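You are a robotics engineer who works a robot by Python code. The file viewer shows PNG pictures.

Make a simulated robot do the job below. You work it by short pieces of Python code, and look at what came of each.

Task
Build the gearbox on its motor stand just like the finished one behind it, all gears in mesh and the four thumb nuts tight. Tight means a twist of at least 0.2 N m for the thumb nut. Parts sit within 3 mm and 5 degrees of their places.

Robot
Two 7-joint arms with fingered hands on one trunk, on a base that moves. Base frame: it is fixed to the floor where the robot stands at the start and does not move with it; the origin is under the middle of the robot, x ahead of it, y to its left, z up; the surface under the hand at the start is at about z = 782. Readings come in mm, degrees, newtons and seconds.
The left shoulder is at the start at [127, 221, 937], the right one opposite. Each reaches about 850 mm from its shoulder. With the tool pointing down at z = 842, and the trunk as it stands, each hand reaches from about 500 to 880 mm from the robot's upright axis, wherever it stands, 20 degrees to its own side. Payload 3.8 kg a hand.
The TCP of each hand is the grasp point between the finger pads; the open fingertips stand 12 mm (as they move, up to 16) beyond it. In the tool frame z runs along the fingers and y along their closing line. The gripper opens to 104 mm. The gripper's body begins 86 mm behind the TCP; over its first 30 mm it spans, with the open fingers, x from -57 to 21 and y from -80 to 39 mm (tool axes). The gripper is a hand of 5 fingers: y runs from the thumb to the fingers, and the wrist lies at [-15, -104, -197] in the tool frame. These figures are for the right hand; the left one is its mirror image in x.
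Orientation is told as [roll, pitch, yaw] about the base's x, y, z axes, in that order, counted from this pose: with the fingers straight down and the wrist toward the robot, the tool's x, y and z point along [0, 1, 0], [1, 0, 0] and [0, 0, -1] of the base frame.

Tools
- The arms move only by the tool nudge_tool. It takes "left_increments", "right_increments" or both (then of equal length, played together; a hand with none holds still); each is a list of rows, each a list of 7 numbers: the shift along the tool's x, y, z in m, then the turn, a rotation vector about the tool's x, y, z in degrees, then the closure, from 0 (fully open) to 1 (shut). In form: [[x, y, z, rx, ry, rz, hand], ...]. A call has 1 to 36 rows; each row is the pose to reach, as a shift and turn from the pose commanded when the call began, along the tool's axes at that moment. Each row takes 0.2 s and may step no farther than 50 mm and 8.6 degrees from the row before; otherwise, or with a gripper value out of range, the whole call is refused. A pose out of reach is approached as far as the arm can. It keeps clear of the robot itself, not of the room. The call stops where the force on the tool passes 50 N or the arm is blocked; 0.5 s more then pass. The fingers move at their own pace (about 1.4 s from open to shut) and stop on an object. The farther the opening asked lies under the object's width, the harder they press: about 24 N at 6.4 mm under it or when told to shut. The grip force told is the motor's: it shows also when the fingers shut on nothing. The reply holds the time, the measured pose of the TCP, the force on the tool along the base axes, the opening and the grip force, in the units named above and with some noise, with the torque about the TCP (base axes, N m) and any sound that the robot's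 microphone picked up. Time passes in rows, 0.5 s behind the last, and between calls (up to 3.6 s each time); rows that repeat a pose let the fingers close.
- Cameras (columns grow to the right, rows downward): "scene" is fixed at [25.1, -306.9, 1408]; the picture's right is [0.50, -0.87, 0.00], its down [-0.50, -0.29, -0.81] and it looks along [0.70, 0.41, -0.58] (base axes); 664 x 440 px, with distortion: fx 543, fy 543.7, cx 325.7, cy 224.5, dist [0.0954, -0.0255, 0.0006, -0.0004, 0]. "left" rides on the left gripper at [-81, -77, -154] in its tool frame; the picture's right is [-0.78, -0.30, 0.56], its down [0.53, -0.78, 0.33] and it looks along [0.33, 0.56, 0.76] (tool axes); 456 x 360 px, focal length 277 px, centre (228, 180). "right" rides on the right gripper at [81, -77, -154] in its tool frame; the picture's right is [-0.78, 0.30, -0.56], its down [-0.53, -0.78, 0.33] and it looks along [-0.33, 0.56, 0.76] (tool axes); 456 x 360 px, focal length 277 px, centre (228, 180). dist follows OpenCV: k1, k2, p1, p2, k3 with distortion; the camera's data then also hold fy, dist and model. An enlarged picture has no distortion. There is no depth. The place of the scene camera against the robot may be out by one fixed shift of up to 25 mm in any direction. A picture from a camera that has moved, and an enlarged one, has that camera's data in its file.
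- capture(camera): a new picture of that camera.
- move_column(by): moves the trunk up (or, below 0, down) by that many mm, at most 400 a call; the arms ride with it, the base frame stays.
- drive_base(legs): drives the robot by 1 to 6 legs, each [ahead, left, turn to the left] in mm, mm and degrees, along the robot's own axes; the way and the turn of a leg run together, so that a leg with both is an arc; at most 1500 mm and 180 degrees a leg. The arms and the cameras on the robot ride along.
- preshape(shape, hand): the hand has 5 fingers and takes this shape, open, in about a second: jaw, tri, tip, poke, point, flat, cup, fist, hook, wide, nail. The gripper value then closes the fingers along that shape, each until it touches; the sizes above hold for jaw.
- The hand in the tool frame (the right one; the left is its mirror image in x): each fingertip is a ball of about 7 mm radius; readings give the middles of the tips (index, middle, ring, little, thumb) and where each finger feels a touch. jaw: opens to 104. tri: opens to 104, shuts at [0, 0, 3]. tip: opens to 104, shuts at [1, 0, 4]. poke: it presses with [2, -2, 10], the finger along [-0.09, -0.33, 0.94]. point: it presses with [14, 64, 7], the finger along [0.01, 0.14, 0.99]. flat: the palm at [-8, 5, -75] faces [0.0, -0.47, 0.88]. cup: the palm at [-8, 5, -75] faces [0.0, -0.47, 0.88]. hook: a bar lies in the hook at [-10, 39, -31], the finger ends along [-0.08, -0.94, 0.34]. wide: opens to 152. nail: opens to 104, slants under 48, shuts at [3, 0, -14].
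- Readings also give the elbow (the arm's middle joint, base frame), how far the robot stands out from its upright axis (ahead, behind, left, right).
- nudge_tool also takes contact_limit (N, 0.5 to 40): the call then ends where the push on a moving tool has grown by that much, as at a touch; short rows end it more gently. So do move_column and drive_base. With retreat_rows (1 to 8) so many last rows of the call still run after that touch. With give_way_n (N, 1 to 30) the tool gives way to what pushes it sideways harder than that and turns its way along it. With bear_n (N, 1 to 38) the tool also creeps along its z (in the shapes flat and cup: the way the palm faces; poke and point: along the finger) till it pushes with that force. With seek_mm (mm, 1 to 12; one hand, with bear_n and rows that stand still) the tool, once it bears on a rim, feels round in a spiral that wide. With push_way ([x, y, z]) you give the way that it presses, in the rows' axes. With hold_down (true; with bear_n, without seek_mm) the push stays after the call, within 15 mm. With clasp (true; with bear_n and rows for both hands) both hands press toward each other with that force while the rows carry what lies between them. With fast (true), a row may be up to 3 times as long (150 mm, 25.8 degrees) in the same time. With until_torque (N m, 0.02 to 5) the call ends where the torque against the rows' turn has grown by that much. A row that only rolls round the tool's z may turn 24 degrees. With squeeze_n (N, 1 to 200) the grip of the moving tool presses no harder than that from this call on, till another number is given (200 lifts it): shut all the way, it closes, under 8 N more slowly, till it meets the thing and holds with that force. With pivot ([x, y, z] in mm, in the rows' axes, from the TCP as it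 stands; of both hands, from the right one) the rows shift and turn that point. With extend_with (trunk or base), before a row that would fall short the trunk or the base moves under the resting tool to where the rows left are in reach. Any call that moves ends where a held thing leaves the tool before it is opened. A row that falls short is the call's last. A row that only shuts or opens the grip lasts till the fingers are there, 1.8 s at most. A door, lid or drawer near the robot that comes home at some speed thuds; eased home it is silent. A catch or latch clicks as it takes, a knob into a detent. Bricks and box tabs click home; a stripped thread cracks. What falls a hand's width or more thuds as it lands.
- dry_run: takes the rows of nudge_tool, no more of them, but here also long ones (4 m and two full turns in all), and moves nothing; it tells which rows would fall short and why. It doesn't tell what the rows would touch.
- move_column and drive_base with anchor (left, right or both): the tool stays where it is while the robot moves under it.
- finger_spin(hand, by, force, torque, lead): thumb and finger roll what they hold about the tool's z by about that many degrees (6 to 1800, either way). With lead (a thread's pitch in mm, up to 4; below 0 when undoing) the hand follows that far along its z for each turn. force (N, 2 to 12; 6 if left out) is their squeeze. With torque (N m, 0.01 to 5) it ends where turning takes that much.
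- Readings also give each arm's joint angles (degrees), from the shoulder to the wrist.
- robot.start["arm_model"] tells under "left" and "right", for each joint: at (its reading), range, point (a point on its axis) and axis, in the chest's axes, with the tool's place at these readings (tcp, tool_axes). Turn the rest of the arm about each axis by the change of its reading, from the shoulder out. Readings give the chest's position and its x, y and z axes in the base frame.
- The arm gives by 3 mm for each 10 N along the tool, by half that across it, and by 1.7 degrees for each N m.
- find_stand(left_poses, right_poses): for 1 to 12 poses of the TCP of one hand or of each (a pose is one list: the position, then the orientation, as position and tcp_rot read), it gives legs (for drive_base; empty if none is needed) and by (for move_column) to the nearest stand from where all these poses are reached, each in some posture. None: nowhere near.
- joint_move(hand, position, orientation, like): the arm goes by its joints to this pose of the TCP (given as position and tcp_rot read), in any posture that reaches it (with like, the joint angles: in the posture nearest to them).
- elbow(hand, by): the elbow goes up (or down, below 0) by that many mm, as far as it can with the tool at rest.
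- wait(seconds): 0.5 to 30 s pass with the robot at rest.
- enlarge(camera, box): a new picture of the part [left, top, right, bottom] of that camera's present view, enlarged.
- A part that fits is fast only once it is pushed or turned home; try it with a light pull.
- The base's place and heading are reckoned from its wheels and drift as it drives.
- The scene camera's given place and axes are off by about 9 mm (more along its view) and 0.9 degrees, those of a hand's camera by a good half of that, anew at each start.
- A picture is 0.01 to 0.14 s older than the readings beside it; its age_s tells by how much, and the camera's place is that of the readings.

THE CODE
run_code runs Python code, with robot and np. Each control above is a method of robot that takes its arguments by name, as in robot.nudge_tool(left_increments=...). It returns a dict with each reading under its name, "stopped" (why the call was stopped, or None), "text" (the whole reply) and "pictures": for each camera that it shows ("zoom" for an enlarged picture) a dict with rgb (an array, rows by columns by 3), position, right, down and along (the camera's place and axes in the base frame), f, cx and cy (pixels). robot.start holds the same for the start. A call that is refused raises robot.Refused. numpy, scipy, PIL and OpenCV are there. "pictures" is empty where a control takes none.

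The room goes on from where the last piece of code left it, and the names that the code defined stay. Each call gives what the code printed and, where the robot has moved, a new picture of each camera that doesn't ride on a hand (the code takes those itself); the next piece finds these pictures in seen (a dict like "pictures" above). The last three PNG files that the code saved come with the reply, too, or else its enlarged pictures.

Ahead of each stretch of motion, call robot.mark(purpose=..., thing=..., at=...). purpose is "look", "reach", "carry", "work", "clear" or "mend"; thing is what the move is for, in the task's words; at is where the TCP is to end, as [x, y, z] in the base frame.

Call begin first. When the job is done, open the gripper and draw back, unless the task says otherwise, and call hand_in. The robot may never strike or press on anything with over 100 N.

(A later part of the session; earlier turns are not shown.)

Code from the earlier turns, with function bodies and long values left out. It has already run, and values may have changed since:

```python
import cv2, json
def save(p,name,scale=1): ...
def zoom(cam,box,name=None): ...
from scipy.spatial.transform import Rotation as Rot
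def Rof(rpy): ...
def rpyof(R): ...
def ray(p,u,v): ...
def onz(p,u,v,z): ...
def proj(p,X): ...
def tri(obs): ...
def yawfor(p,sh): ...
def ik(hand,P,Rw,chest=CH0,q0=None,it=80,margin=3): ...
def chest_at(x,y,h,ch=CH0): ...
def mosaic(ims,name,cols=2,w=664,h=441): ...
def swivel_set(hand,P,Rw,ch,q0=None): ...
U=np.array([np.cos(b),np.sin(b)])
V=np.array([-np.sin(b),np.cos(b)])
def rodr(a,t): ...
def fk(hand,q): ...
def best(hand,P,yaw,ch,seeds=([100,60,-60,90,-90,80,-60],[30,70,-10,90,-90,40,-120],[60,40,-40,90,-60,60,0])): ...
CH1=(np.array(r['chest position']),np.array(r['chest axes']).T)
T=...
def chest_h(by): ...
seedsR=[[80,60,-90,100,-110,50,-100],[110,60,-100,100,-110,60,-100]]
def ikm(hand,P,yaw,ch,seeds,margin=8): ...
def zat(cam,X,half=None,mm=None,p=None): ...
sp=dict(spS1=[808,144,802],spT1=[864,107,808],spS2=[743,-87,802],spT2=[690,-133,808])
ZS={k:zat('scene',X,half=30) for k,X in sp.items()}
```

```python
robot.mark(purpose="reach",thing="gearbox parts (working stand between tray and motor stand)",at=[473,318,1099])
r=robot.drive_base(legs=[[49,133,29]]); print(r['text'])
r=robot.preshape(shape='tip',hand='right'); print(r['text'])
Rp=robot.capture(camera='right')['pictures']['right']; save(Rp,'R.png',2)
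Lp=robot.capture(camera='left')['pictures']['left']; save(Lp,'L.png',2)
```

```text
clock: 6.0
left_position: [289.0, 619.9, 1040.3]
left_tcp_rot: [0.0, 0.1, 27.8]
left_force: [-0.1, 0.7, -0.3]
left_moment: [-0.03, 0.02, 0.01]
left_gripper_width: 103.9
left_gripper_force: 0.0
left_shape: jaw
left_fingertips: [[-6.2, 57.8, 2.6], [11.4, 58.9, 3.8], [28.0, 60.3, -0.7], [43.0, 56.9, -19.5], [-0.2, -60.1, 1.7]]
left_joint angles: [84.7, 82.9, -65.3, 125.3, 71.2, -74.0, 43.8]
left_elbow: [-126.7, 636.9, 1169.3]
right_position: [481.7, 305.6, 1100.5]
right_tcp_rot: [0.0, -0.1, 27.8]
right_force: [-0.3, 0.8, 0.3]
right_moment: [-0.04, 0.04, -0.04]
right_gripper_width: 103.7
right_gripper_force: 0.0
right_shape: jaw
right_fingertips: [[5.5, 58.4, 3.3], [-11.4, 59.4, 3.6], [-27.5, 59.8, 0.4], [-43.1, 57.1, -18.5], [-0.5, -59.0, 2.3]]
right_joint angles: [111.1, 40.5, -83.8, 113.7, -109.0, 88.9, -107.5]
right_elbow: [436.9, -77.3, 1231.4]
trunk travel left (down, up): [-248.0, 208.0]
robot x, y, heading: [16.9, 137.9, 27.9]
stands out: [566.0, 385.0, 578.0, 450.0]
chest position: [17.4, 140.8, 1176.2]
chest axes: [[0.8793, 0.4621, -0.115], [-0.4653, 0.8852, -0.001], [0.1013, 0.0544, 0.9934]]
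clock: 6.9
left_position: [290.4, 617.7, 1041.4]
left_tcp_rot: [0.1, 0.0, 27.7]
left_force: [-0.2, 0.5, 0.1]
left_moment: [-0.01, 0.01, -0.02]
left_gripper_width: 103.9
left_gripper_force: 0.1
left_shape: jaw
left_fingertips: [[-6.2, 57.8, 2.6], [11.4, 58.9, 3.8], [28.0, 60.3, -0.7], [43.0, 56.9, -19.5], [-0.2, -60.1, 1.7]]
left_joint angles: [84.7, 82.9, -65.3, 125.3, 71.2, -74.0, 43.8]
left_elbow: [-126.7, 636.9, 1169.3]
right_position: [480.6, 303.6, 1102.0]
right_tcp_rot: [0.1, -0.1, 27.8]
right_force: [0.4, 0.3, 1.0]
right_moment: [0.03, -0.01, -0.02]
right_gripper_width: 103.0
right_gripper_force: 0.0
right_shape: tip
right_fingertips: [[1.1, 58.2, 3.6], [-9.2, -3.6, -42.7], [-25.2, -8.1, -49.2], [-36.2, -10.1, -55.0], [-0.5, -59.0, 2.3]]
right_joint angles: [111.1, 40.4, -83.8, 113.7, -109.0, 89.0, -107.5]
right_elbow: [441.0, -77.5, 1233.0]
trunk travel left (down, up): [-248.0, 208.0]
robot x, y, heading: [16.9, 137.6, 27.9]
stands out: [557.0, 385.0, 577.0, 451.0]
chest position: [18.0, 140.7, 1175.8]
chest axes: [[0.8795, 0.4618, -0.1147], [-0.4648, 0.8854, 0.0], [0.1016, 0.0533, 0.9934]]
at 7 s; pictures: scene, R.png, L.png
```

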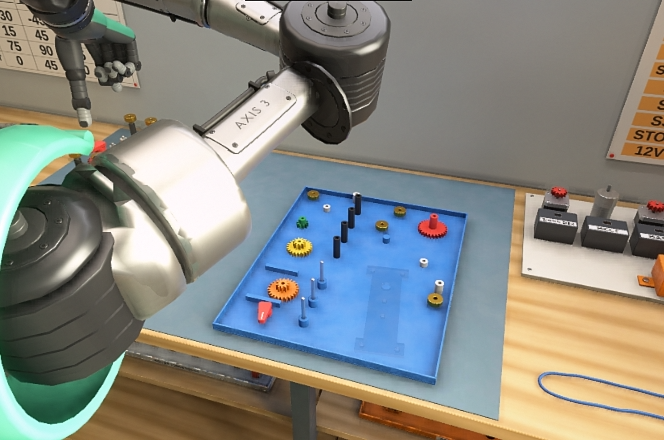

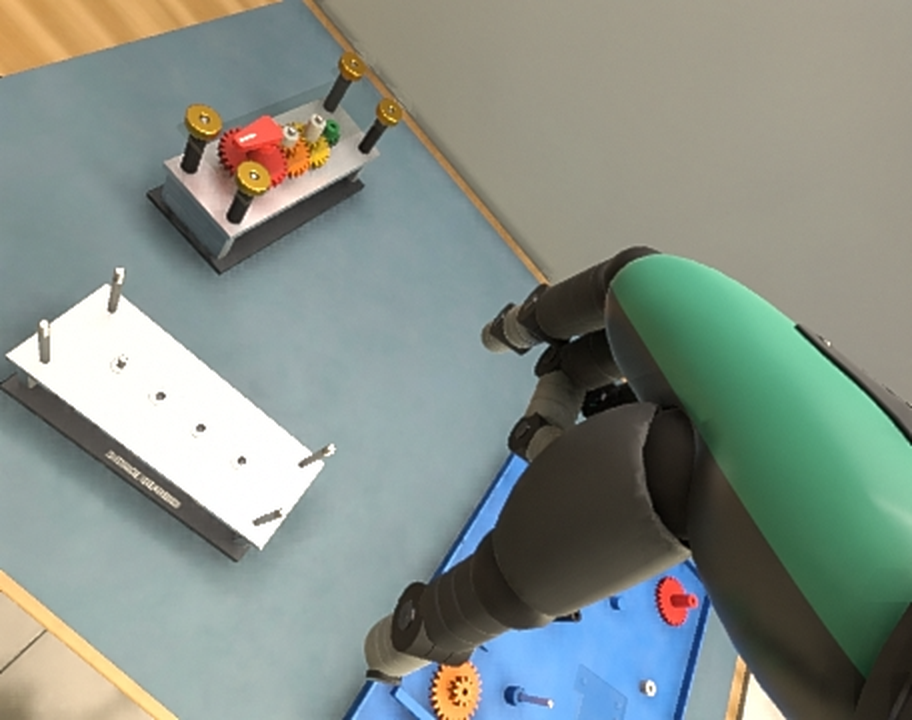

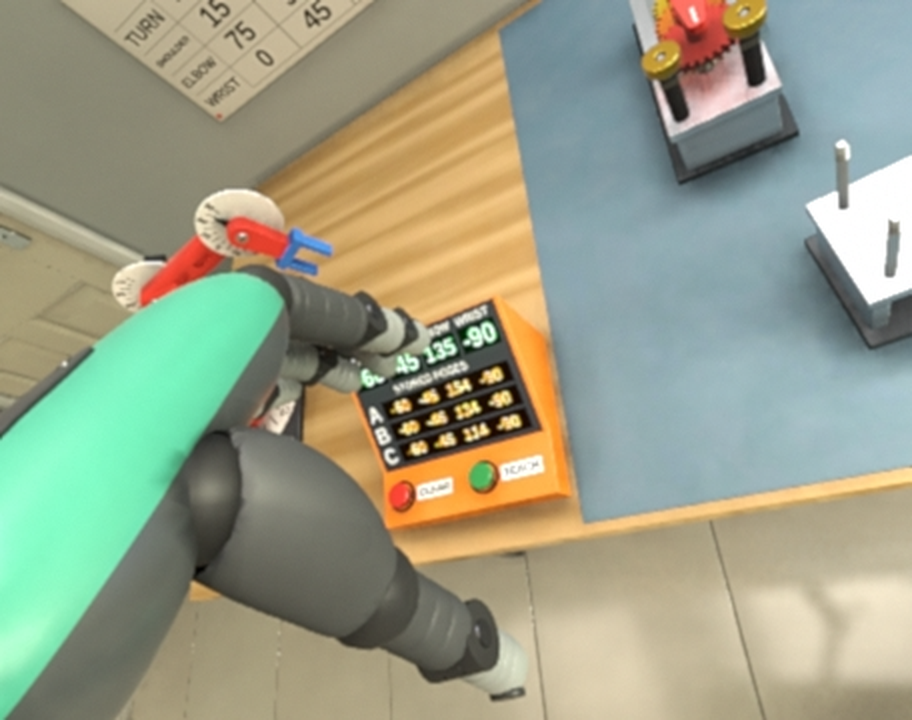

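```python
np.set_printoptions(precision=2,suppress=True,linewidth=170)
for i in range(6):
    c=robot.capture(camera='right'); p=c['pictures']['right']
    print(c.get('clock'),c.get('right_position'),c.get('right_tcp_rot'),p['position'],np.round(p['along'],4).tolist())
print(c['text'])
zm=zoom('right',[70,20,210,140]); save(zm,'z1.png',2.5)
zm2=zoom('right',[100,45,176,105]); save(zm2,'z2.png',2.5)
zs=zoom('right',[0,125,190,285]); save(zs,'z3.png',2.5)
```

```text
None None None [ 376.6  342.5 1255.4] [0.6485, -0.0392, -0.7603]
None None None [ 376.6  342.5 1255.4] [0.6485, -0.0392, -0.7603]
None None None [ 376.6  342.5 1255.4] [0.6485, -0.0392, -0.7603]
None None None [ 376.6  342.5 1255.4] [0.6485, -0.0392, -0.7603]
None None None [ 376.6  342.5 1255.4] [0.6485, -0.0392, -0.7603]
None None None [ 376.6  342.5 1255.4] [0.6485, -0.0392, -0.7603]
taken
at 7 s; pictures: z1.png, z2.png, z3.png
```

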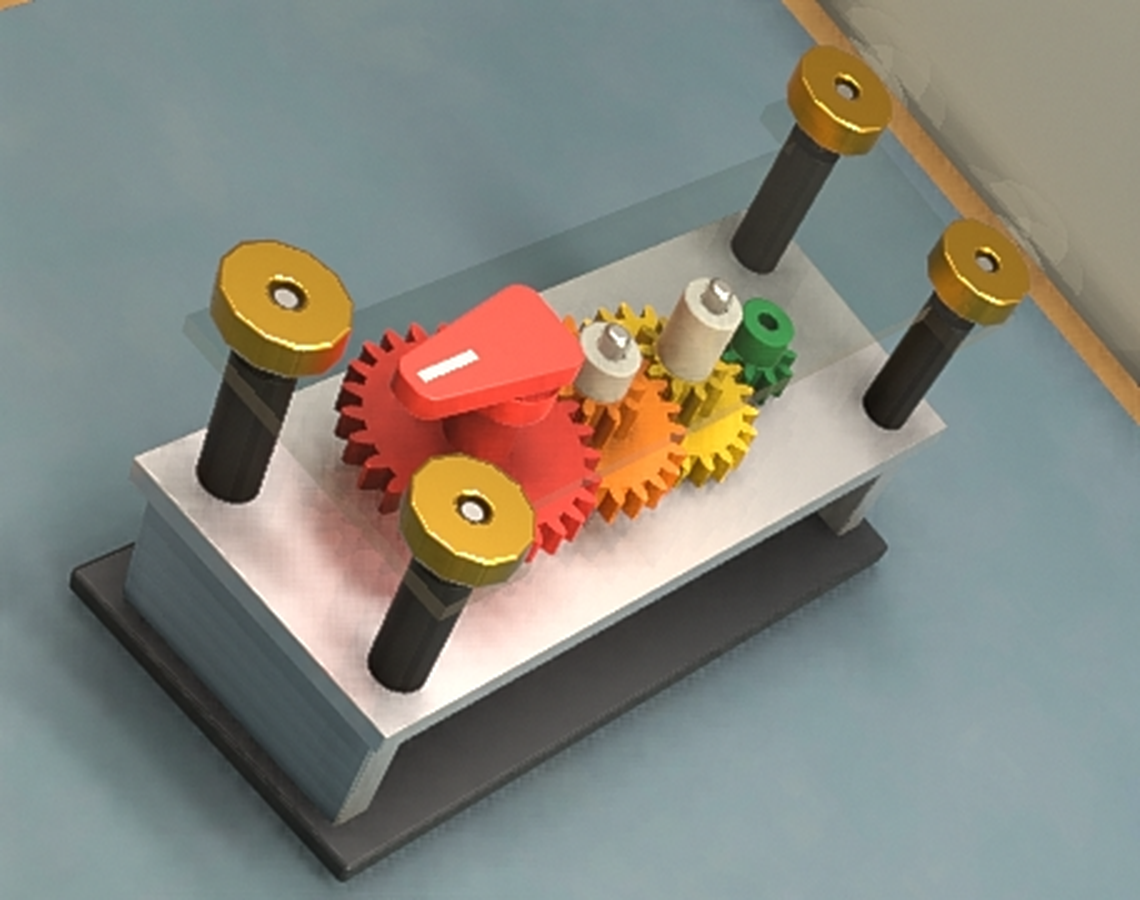

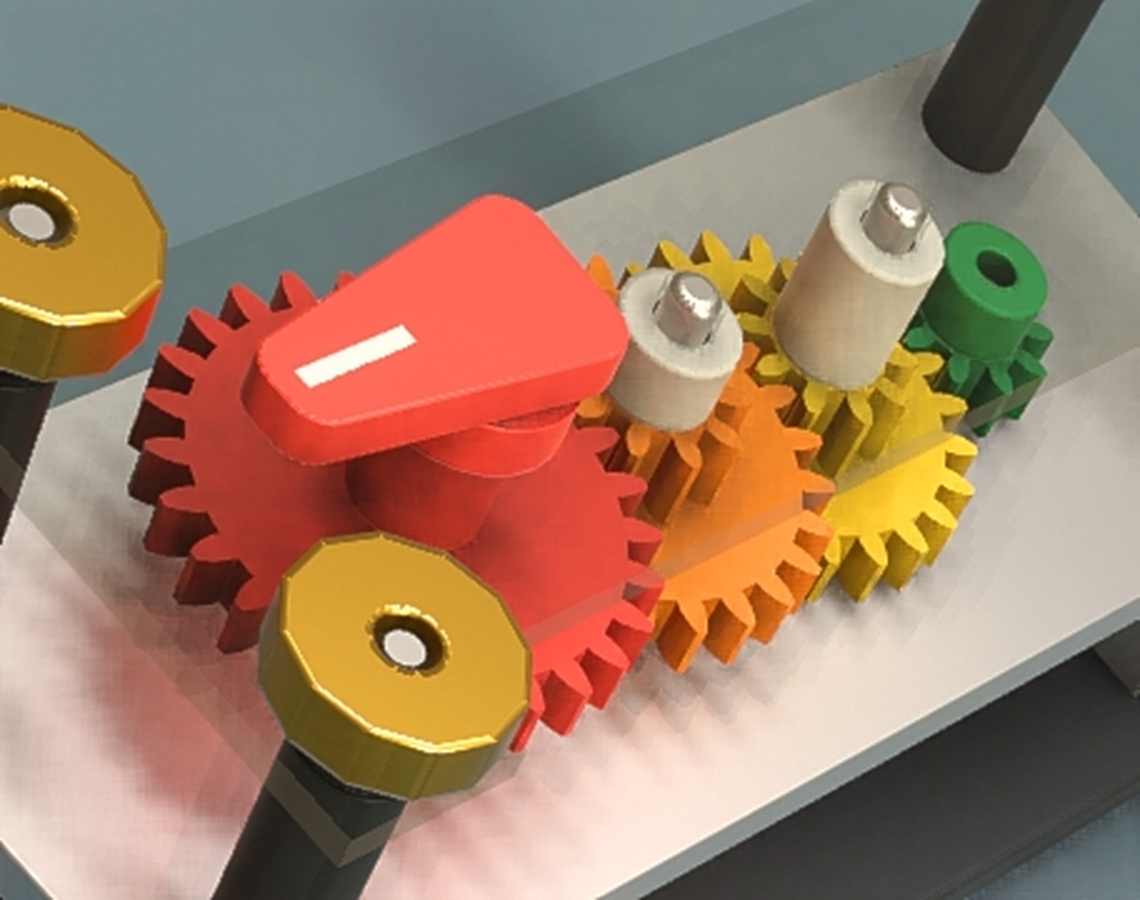

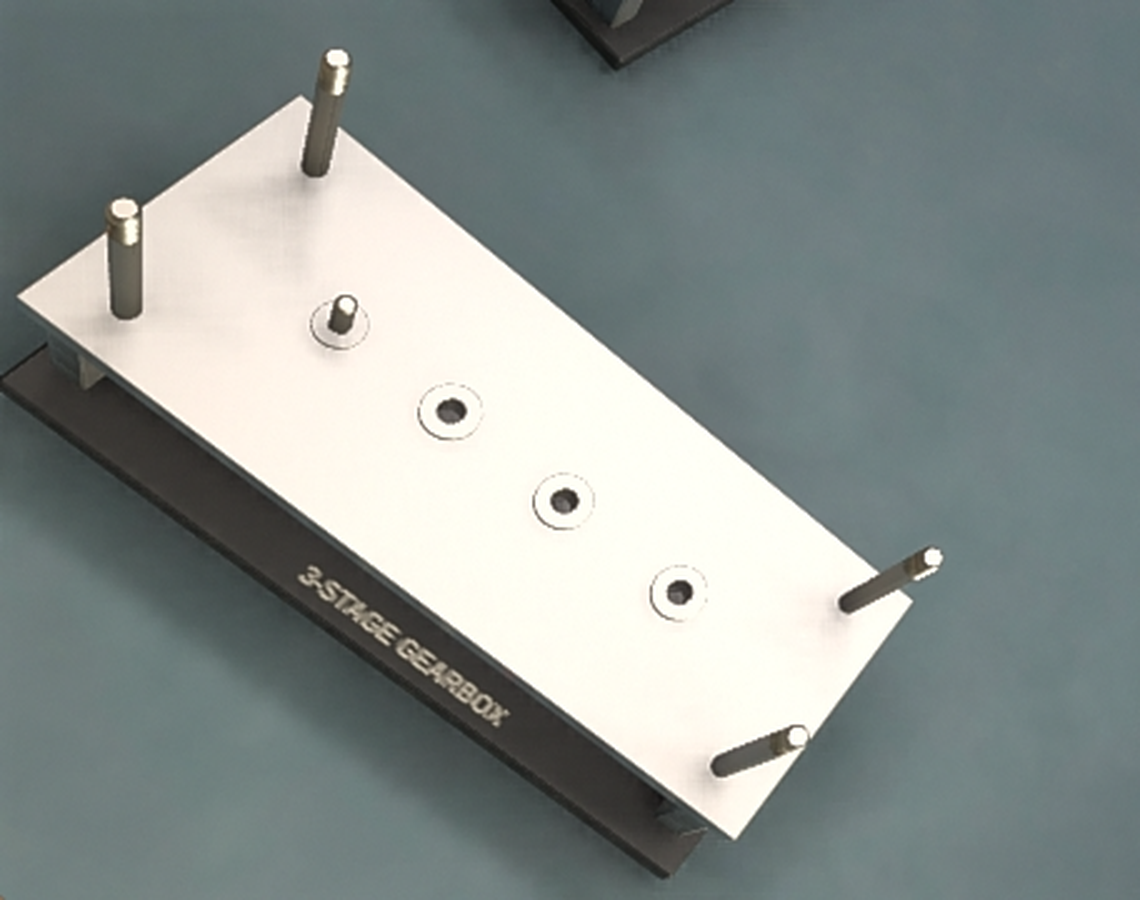

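```python
from scipy.ndimage import map_coordinates, gaussian_filter
CAL={'right':np.zeros(6),'left':np.zeros(6),'scene':np.zeros(6)}   # rotvec(deg), shift(mm) in camera axes
def pose(p,cal=None):
    cal=CAL[p['cam']] if cal is None else cal
    Rc=np.array([p['right'],p['down'],p['along']]).T
    u_,_,vt=np.linalg.svd(Rc); Rc=u_@vt
    return Rc@Rot.from_rotvec(cal[:3],degrees=True).as_matrix(), np.array(p['position'])+Rc@cal[3:6]
def P2(p,X,cal=None):
    Rc,o=pose(p,cal); c=(np.asarray(X,float)-o)@Rc
    return np.stack([p['cx']+p['f']*c[...,0]/c[...,2],p['cy']+p['f']*c[...,1]/c[...,2]],-1)
def RAY(p,uv,cal=None):
    Rc,o=pose(p,cal); d=Rc@np.array([(uv[0]-p['cx'])/p['f'],(uv[1]-p['cy'])/p['f'],1]); return o,d/np.linalg.norm(d)
def ONZ(p,uv,z,cal=None):
    o,d=RAY(p,uv,cal); return o+d*(z-o[2])/d[2]
VIEW=[0]
def cap(cam='right'):
    p=robot.capture(camera=cam)['pictures'][cam]; p['cam']=cam; p['view']=VIEW[0]; return p
def zbox(cam,box):
    z=robot.enlarge(camera=cam,box=box)['pictures']['zoom']; z['cam']=cam; z['view']=VIEW[0]; return z
def Z(p,X,half=None):
    cam=p['cam']; W,H=(664,440) if cam=='scene' else (456,360)
    u,v=P2(p,X)
    if cam=='scene':
        x,y=(u-p['cx'])/p['f'],(v-p['cy'])/p['f']; r2=x*x+y*y; k=1+0.0954*r2-0.0255*r2*r2
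        u,v=p['cx']+p['f']*x*k,p['cy']+p['f']*y*k
    if not(-5<u<W+5 and -5<v<H+5): return None
    hw=half or W/12; hh=hw*H/W
    u=min(max(u,hw),W-hw); v=min(max(v,hh),H-hh)
    return zbox(cam,[int(round(u-hw)),int(round(v-hh)),int(round(u+hw)),int(round(v+hh))])
PIXOFF=0.5
def samp(p,X):
    uv=P2(p,X)-PIXOFF; im=p['rgb'].astype(np.float32)
    return np.stack([map_coordinates(im[...,c],[uv[...,1],uv[...,0]],order=1,mode='nearest') for c in range(3)],-1)
def rect(p,C,half=12,n=300):
    g=(np.arange(n)-(n-1)/2)*2*half/n
    X=np.zeros((n,n,3)); X[...,0]=C[0]-g[:,None]; X[...,1]=C[1]-g[None,:]; X[...,2]=C[2]
    return samp(p,X)   # up=+x, left=+y
def fitc(p,C,r,search=3,arc=None,pol=0,dr=0.3,fitr=0.0):
    """fit a level circle near C; pol=+1 dark inside, -1 bright inside, 0 any; arc=(from,to) deg relative to the way to the camera"""
    C=np.array(C,float); o=pose(p)[1]; a0=np.arctan2(o[1]-C[1],o[0]-C[0])
    th=a0+np.radians(np.linspace(*(arc or (0,355)),72)); dirs=np.stack([np.cos(th),np.sin(th)],-1)
    half=r+fitr+search+2; res=0.05 if half<20 else 0.1; n=int(2*half/res); res=2*half/n
    im=gaussian_filter(rect(p,C,half,n),(0.08/res,0.08/res,0))
    def score(c,rr):
        def g(q):
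            P=c[:,None,:]+q*dirs[None]; i=(n-1)/2-P[...,0]/res; j=(n-1)/2-P[...,1]/res
            return np.stack([map_coordinates(im[...,k],[i,j],order=1,mode='nearest') for k in range(3)],-1)
        d=g(rr+dr)-g(rr-dr)
        s=np.linalg.norm(d,axis=-1) if pol==0 else np.maximum(pol*d.sum(-1),0)
        return np.sqrt(s+1).mean(-1)
    c0=np.zeros(2); rb=r
    for sr,st,rs in((search,0.25,np.arange(-fitr,fitr+1e-6,0.25)),(0.3,0.04,np.arange(-0.2,0.21,0.05) if fitr else [0])):
        g=np.arange(-sr,sr+1e-6,st); c=np.stack(np.meshgrid(g,g),-1).reshape(-1,2)+c0
        sc=np.array([score(c,rb+d_) for d_ in rs]); i,j=np.unravel_index(sc.argmax(),sc.shape); c0=c[j]; rb=rb+rs[i]
    return C+[c0[0],c0[1],0],rb,sc.max()
def tile(p,C,rs=(),half=12,label='',n=300,marks=()):
    im=np.ascontiguousarray(np.clip(rect(p,C,half,n),0,255).astype(np.uint8)); s=n/2/half; c=(n-1)/2
    for r_ in rs:
        for t in np.radians(np.arange(0,360,12)): cv2.circle(im,(int(round(c+r_*s*np.cos(t))),int(round(c+r_*s*np.sin(t)))),1,(255,0,255),-1)
    cv2.drawMarker(im,(int(c),int(c)),(255,0,255),cv2.MARKER_CROSS,8,1)
    for m in marks: cv2.drawMarker(im,(int(round(c-(m[1]-C[1])*s)),int(round(c-(m[0]-C[0])*s))),(0,255,0),cv2.MARKER_TILTED_CROSS,10,1)
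    cv2.putText(im,label,(3,14),cv2.FONT_HERSHEY_SIMPLEX,0.5,(0,0,0),3);cv2.putText(im,label,(3,14),cv2.FONT_HERSHEY_SIMPLEX,0.5,(255,255,0),1)
    return im
def tiles(ts,name='t.png',cols=4):
    cols=min(cols,len(ts)); mosaic(ts,name,cols,ts[0].shape[1],ts[0].shape[0])
VIEW[0]=1
p1=cap()
F={}
for nm,(u,v,zz) in dict(h1=(161,396,845),h2=(201,428,845),h3=(242,461,845),mot=(122,358,860),sFL=(121,270,900),sNL=(45,324,900),sFR=(331,449,900),sNR=(281,513,900),orange=(467,690,805),ax1=(551,704,830),spS2=(651,688,794),red=(694,602,820)).items():
    F[nm]=ONZ(p1,(u/2,v/2),zz)
PIC={(1,k):Z(p1,X) for k,X in F.items()}
tiles([tile(PIC[1,k],F[k],label=k) for k in F])
for k in F: print(k,F[k])
```

```text
h1 [486.54 418.03 845.  ]
h2 [496.32 385.48 845.  ]
h3 [506.67 350.62 845.  ]
mot [476.   448.76 860.  ]
sFL [493.7  488.19 900.  ]
sNL [443.18 472.55 900.  ]
sFR [542.22 323.77 900.  ]
sNR [491.02 309.17 900.  ]
orange [566.68  82.13 805.  ]
ax1 [612.51  24.07 830.  ]
spS2 [745.43 -98.51 794.  ]
red [850.4  -76.01 820.  ]
at 7 s; pictures: t.png
```

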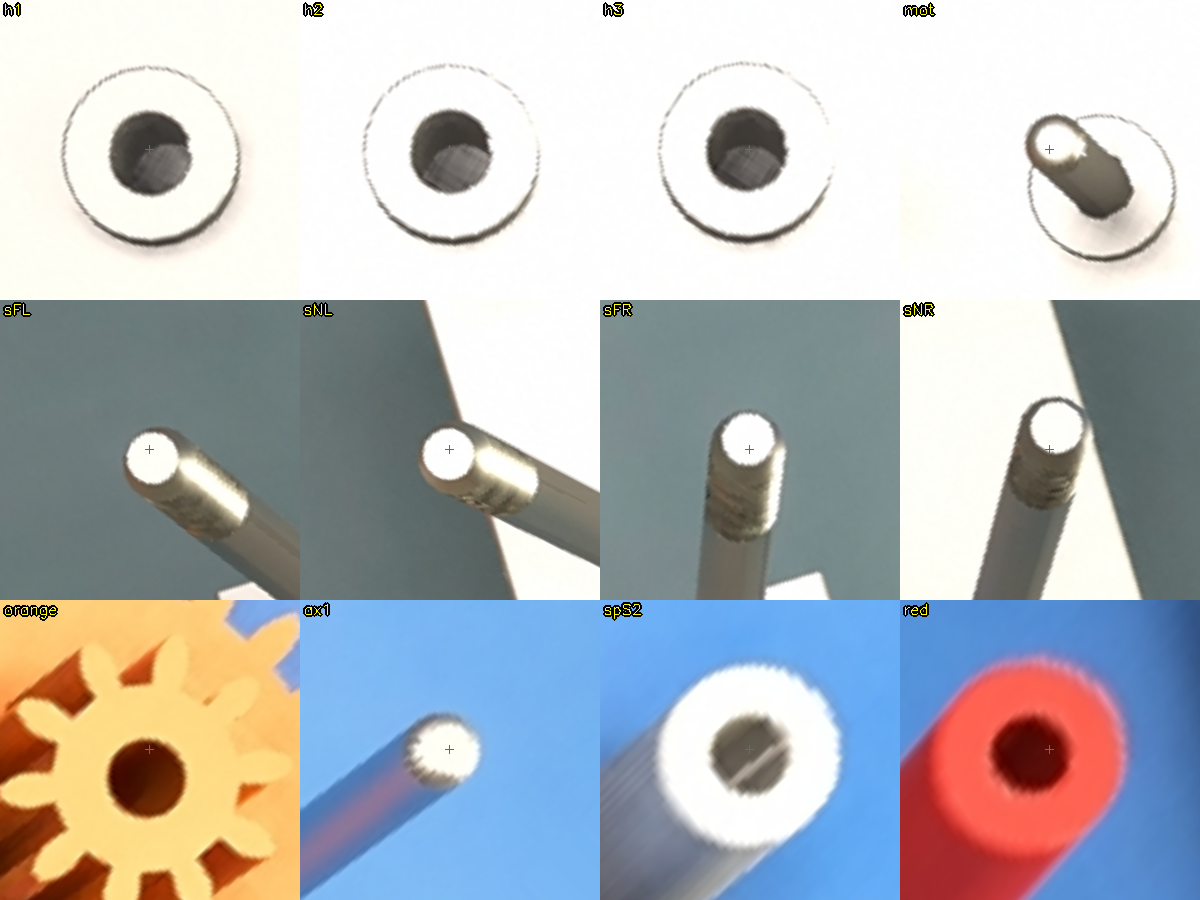

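```python
OBS=[]  # (name, picture-meta, uv)
def meta(p): return {k:v for k,v in p.items() if k!='rgb'}
RAD=dict(h1=3.3,h2=3.3,h3=3.3,mot=1.7,sFL=2.05,sNL=2.05,sFR=2.05,sNR=2.05,orange=3.15,spS2=3.15,red=3.15)
def observe(p,nm,C,r=None,add=True,**kw):
    r=r or RAD[nm]; kw.setdefault('fitr',0.25)
    C2,rr,s=fitc(p,C,r,**kw)
    if add:
        OBS[:]=[o for o in OBS if not(o[0]==nm and o[1]['view']==p['view'] and o[1]['cam']==p['cam'])]
        OBS.append((nm,meta(p),P2(p,C2)))
    return C2,rr,s
ts=[]
for k in RAD:
    if k=='mot': continue
    C,rr,s=observe(PIC[1,k],k,F[k],pol=(-1 if k[0]=='s' and k[1]!='p' else 1)); F[k]=C; ts.append(tile(PIC[1,k],C,[rr],half=8,label='%s %.2f'%(k,rr)))
tiles(ts,cols=5)
ST={'r':r}
LOG=[]
def cur(hand='right'):
    return np.array(ST['r'][hand+'_position'],float),Rof(ST['r'][hand+'_tcp_rot'])
GR={'right':0.0,'left':0.0}
def clo(w): return float(np.clip(1-w/104.,0,1))
def path(way,hand='right',step=40,astep=7,blend=25,ease=True,n=None):
    """way: list of (pos, rpy or yaw or None, closure or None) -> absolute poses, corners rounded"""
    P,Rm=cur(hand); g=GR[hand]; K=[(P,Rm,g)]
    for w in way:
        p=np.array(w[0],float); o=w[1] if len(w)>1 else None; c=w[2] if len(w)>2 else None
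        Rn=K[-1][1] if o is None else (Rof([0,0,o]) if np.isscalar(o) else (Rof(o) if np.ndim(o)==1 else np.array(o)))
        K.append((p,Rn,K[-1][2] if c is None else c))
    rv=[Rot.from_matrix(k[1]@Rm.T).as_rotvec(degrees=True) for k in K]
    Vv=np.array([np.r_[k[0],v*step/astep,k[2]*1e-3] for k,v in zip(K,rv)])
    pts=[Vv[0]]
    for i in range(1,len(Vv)-1):
        a,b_,c=Vv[i-1],Vv[i],Vv[i+1]; la,lc=np.linalg.norm(b_-a)+1e-9,np.linalg.norm(c-b_)+1e-9
        A=b_+(a-b_)*min(blend/la,0.45); C=b_+(c-b_)*min(blend/lc,0.45)
        for t in np.linspace(0,1,9): pts.append((1-t)**2*A+2*t*(1-t)*b_+t*t*C)
    pts.append(Vv[-1]); pts=np.array(pts)
    d=np.diff(pts,axis=0); dl=np.maximum(np.linalg.norm(d[:,:3],axis=1),np.linalg.norm(d[:,3:6],axis=1))+1e-6
    s=np.r_[0,np.cumsum(dl)]; Ltot=s[-1]
    if n is None: n=max(1,int(np.ceil(Ltot/step)))+(2 if ease and Ltot>0.5*step else 0)
    w=np.ones(n)
    if ease and n>=3: w[0]=0.4; w[-1]=0.3
    if ease and n>=5: w[1]=0.85; w[-2]=0.7
    ss=np.cumsum(w)/w.sum()*Ltot
    out=[]
    for x in ss:
        v=np.array([np.interp(x,s,pts[:,j]) for j in range(7)])
        out.append((v[:3],Rot.from_rotvec(v[3:6]*astep/step,degrees=True).as_matrix()@Rm,float(np.clip(v[6]*1e3,0,1))))
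    return out
def rows_of(poses,hand='right'):
    P,Rm=cur(hand)
    return [list(map(float,np.r_[Rm.T@(p-P)/1000,Rot.from_matrix(Rm.T@R_).as_rotvec(degrees=True),g])) for p,R_,g in poses]
def brief(r,hand='right'):
    import re
    known=('clock','left_','right_','trunk travel','robot x','stands out','chest')
    extra=[l for l in r['text'].split('\n') if not l.startswith(known)]
    print('t',r.get('clock'),'P',r[hand+'_position'],'rot',r[hand+'_tcp_rot'],'F',r[hand+'_force'],'M',r[hand+'_moment'],'w',r[hand+'_gripper_width'],'g',r[hand+'_gripper_force'],'stop',r['stopped'],extra,{k:v for k,v in r.items() if k.startswith(hand) and k[len(hand)+1:] not in('position','tcp_rot','force','moment','gripper_width','gripper_force','shape','fingertips','joint angles','elbow')})
def done(r,hand='right',quiet=False):
    ST['r']=r; VIEW[0]+=1; LOG.append({k:v for k,v in r.items() if k!='pictures'})
    if not quiet: brief(r,hand)
    return r
def run(poses,hand='right',quiet=False,**kw):
    rows=rows_of(poses,hand)
    r=robot.nudge_tool(**{hand+'_increments':rows},**kw); GR[hand]=rows[-1][6]
    return done(r,hand,quiet)
def go(way,hand='right',step=40,astep=7,blend=25,ease=True,n=None,hold=0,quiet=False,**kw):
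    ps=path(way,hand,step,astep,blend,ease,n); ps+=[ps[-1]]*hold
    return run(ps,hand,quiet,**kw)
def dry(way,hand='right',**kw):
    print(robot.dry_run(**{hand+'_increments':rows_of(path(way,hand,**kw),hand)})['text'])
dry([([690,170,960],-15,clo(40))])
robot.mark(purpose="reach",thing="green pinion",at=[745,150,803])
r=go([([690,170,960],-15,clo(40))]); print(r['text']); print(r['pictures'].keys())
p2=cap(); save(p2,'R.png',2)
```

```text
every row is in reach
right fingertips at the last pose, as now bent (base frame): [[746.0, 157.0, 956.0], [683.0, 163.0, 1002.0], [675.0, 149.0, 1009.0], [670.0, 139.0, 1014.0], [632.0, 186.0, 957.0]]
t 9.6 P [691.1, 169.8, 959.7] rot [-0.2, -0.2, -15.2] F [-0.1, 1.1, 0.5] M [0.02, 0.03, -0.01] w 37.3 g 0.0 stop None ["right joints allow a turn about the tool's z of: [80.0, -60.0]"] {"right joints allow a turn about the tool's z of": [80.0, -60.0]}
clock: 9.6
left_position: [290.3, 617.8, 1041.5]
left_tcp_rot: [0.1, -0.1, 27.7]
left_force: [-0.9, 0.0, 0.4]
left_moment: [0.03, -0.02, 0.0]
left_gripper_width: 103.9
left_gripper_force: 0.1
left_shape: jaw
left_fingertips: [[-6.2, 57.8, 2.6], [11.4, 58.9, 3.8], [28.0, 60.3, -0.7], [43.0, 56.9, -19.5], [-0.2, -60.1, 1.7]]
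left_joint angles: [84.7, 82.9, -65.3, 125.3, 71.2, -74.0, 43.8]
left_elbow: [-126.7, 636.9, 1169.3]
right_position: [691.1, 169.8, 959.7]
right_tcp_rot: [-0.2, -0.2, -15.2]
right_force: [-0.1, 1.1, 0.5]
right_moment: [0.02, 0.03, -0.01]
right_gripper_width: 37.3
right_gripper_force: 0.0
right_shape: tip
right_fingertips: [[0.4, 24.1, 3.9], [-8.8, -4.0, -47.9], [-24.9, -7.6, -54.8], [-36.2, -8.7, -62.0], [0.7, -26.6, 2.7]]
right_joint angles: [97.9, 48.1, -94.0, 89.4, -126.4, 84.1, -93.0]
right_elbow: [439.0, -113.1, 1178.1]
right joints allow a turn about the tool's z of: [80.0, -60.0]
trunk travel left (down, up): [-248.0, 208.0]
robot x, y, heading: [16.9, 137.6, 27.9]
stands out: [657.0, 385.0, 577.0, 487.0]
chest position: [17.9, 140.8, 1175.8]
chest axes: [[0.8795, 0.4618, -0.1147], [-0.4649, 0.8854, 0.0], [0.1016, 0.0533, 0.9934]]
dict_keys([])
at 10 s; pictures: scene, t.png, R.png
```

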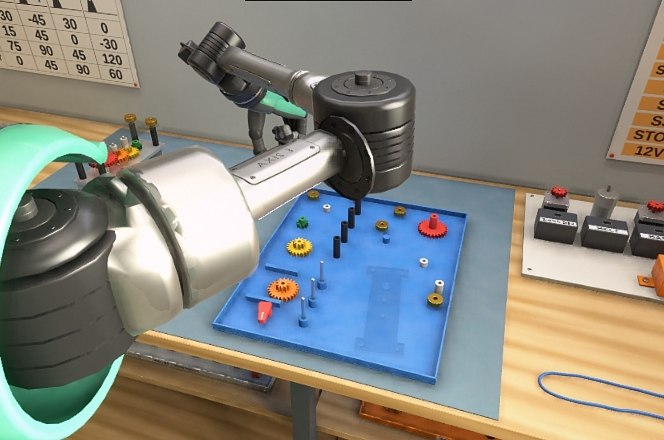

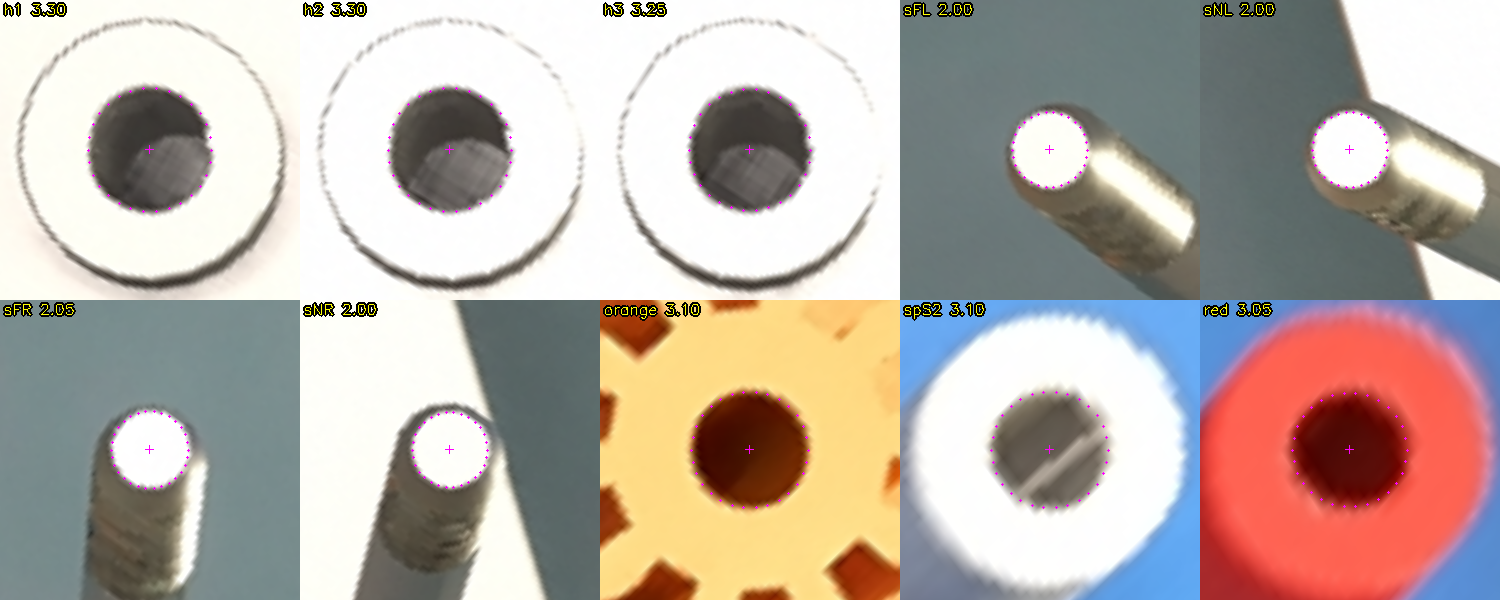

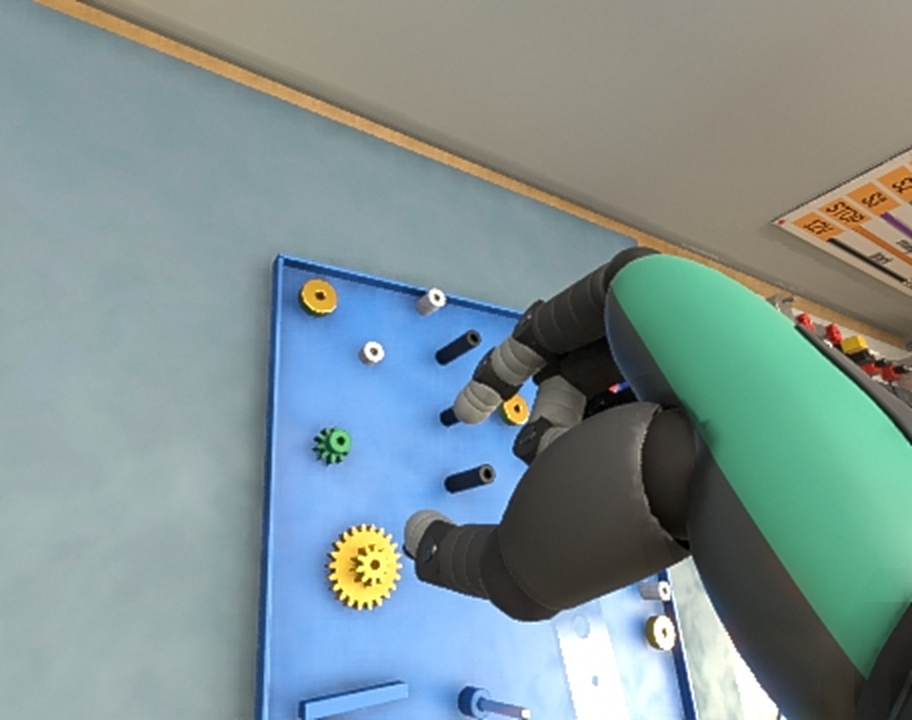

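```python
RAD.update(nutA=3.3,nutB=3.3,nutC=3.3,nutD=3.3,spS1=3.1,spT1=3.1,spT2=3.1,green=2.5,yellow=3.1,sl1=3.3,sl2=3.3,sl3=3.3,sl4=3.3,ax1=2.2,ax2=2.2,ax3=2.2)
g=dict(nutA=(321,296,798),spS1=(375,352,794),spT1=(438,297,804),green=(341,440,804),yellow=(375,565,805),sl1=(474,338,825),sl3=(487,473,825),nutC=(517,409,798),nutD=(665,633,798),spT2=(665,591,804),ax1=(527,713,830))
ts=[]
for k,(u,v,zz) in g.items():
    X=ONZ(p2,(u/2,v/2),zz); z=Z(p2,X); PIC[2,k]=z
    C,rr,s=observe(z,k,X,pol=(-1 if k[:2]=='ax' else 1),search=2.5); F[k]=C; print(k,C,rr,round(s,1)); ts.append(tile(z,C,[rr],half=14,label='%s %.2f'%(k,rr)))
tiles(ts,cols=4)
zf=zbox('right',[190,175,290,295]); save(zf,'z1.png',2); PIC[2,'fing']=zf
```

```text
nutA [834.91 184.78 798.  ] 3.4499999999999997 16.0
spS1 [810.99 138.68 794.  ] 3.2 20.4
spT1 [867.9   99.75 804.  ] 3.2 20.6
green [739.72 154.36 804.  ] 2.7 17.7
yellow [672.78 120.33 805.  ] 3.15 19.2
sl1 [832.48  77.16 825.  ] 3.4 12.5
sl3 [736.79  58.14 825.  ] 3.4499999999999997 14.3
nutC [804.43  13.37 798.  ] 3.4 17.6
nutD [ 657.44 -146.44  798.  ] 3.4499999999999997 18.3
spT2 [ 688.09 -143.19  804.  ] 3.15 19.4
ax1 [603.77  24.96 830.  ] 2.2 16.0
at 10 s; pictures: t.png, z1.png
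```

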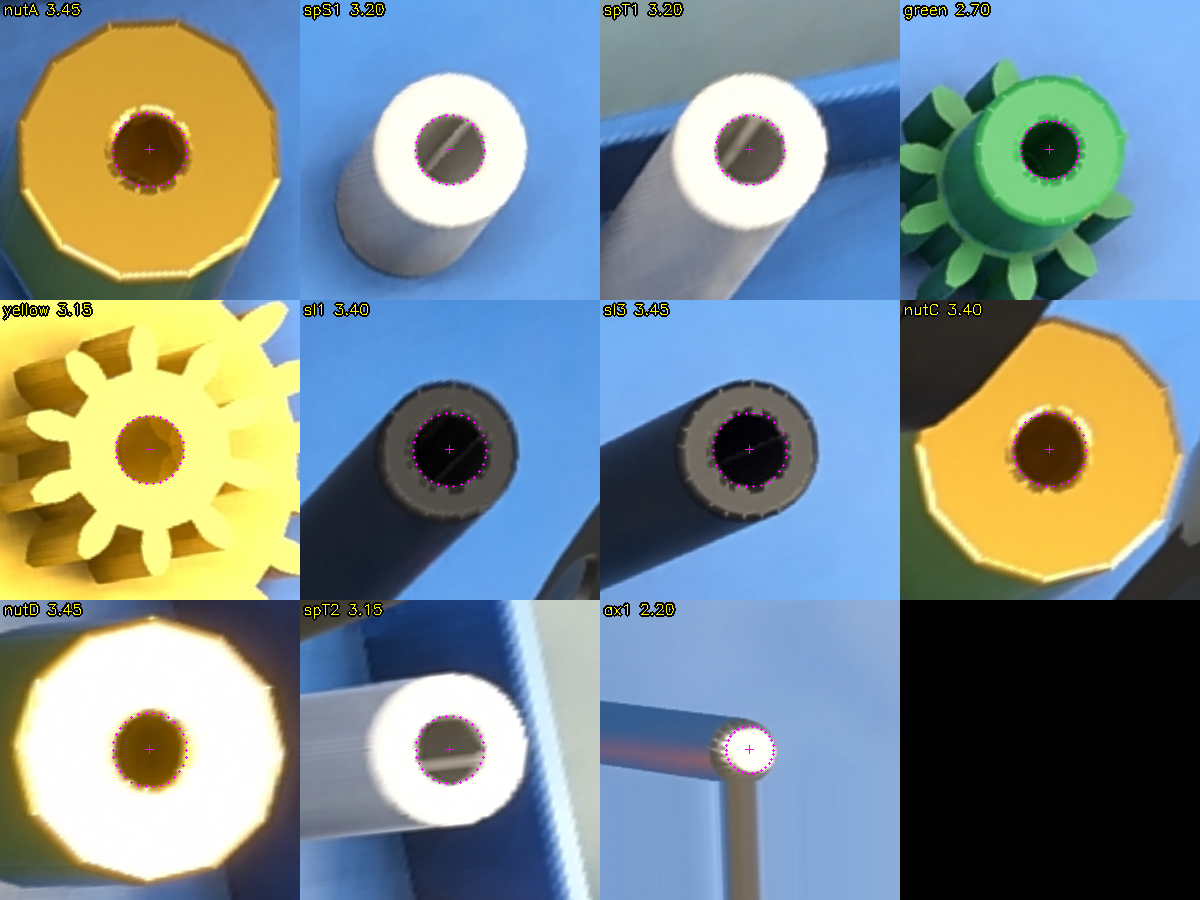

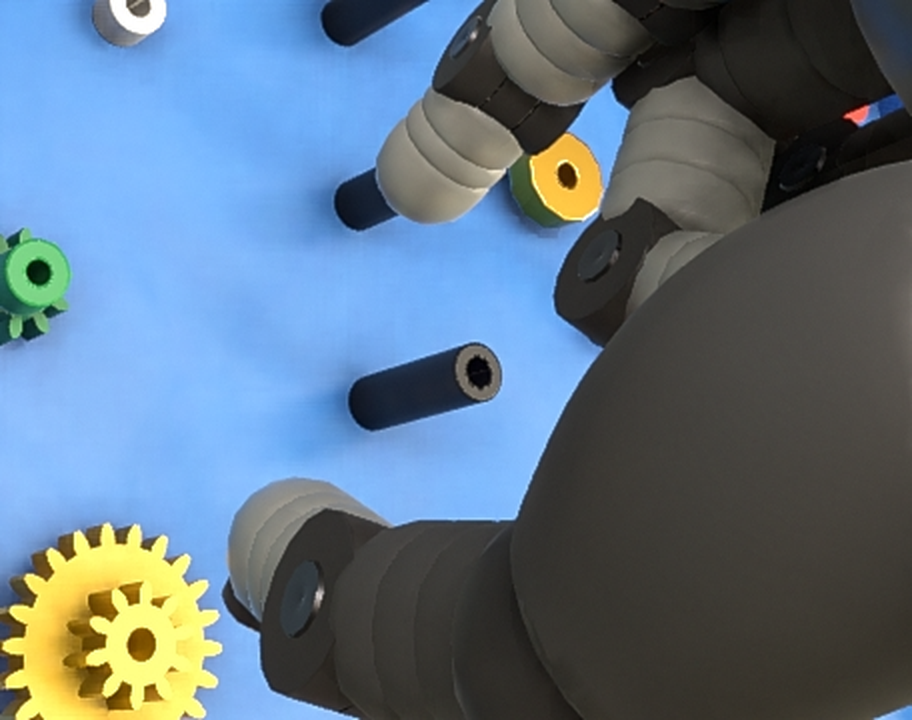

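```python
OBS[:]=[o for o in OBS if o[0]!='ax1']
r=go([([741,152,845],17,clo(32))])
p3=cap(); save(p3,'R.png',2)
def look(p,names,half=14,search=4,name='t.png',upd=False,show=True,cols=4):
    ts=[];out={}
    for k in names:
        z=Z(p,F[k])
        if z is None: continue
        PIC[p['view'],k]=z
        C,rr,s=observe(z,k,F[k],pol=(-1 if k[:2] in('ax','sF','sN','mo') else 1),search=search); out[k]=C
        print(k,C,'d',C-F[k],'r %.2f s %.1f'%(rr,s)); ts.append(tile(z,C,[rr],half=half,label='%s %.2f'%(k,rr)))
        if upd: F[k]=C
    if show and ts: tiles(ts,name,cols)
    return out
o=look(p3,['green','nutA','spS1','spT1','yellow','sl1','sl3','nutC'],search=7)
```

```text
t 11.8 P [739.0, 152.8, 845.0] rot [0.0, -0.1, 17.2] F [0.1, 0.6, -0.3] M [-0.01, 0.01, 0.01] w 31.1 g 0.0 stop None ["right joints allow a turn about the tool's z of: [90.0, -20.0]"] {"right joints allow a turn about the tool's z of": [90.0, -20.0]}
green [741.12 155.96 804.  ] d [1.4 1.6 0. ] r 2.70 s 14.7
nutA [836.81 186.68 798.  ] d [1.9 1.9 0. ] r 3.35 s 16.2
spS1 [810.48 138.46 794.  ] d [-0.51 -0.22  0.  ] r 2.65 s 5.3
spT1 [867.34  92.81 804.  ] d [-0.56 -6.94  0.  ] r 3.20 s 4.7
yellow [674.22 121.93 805.  ] d [1.44 1.6  0.  ] r 3.15 s 18.2
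sl1 [836.88  71.21 825.  ] d [ 4.4  -5.95  0.  ] r 2.85 s 6.3
sl3 [738.94  59.41 825.  ] d [2.15 1.27 0.  ] r 3.45 s 14.3
nutC [806.12  14.98 798.  ] d [1.69 1.61 0.  ] r 3.35 s 16.0
at 12 s; pictures: scene, R.png, t.png
```

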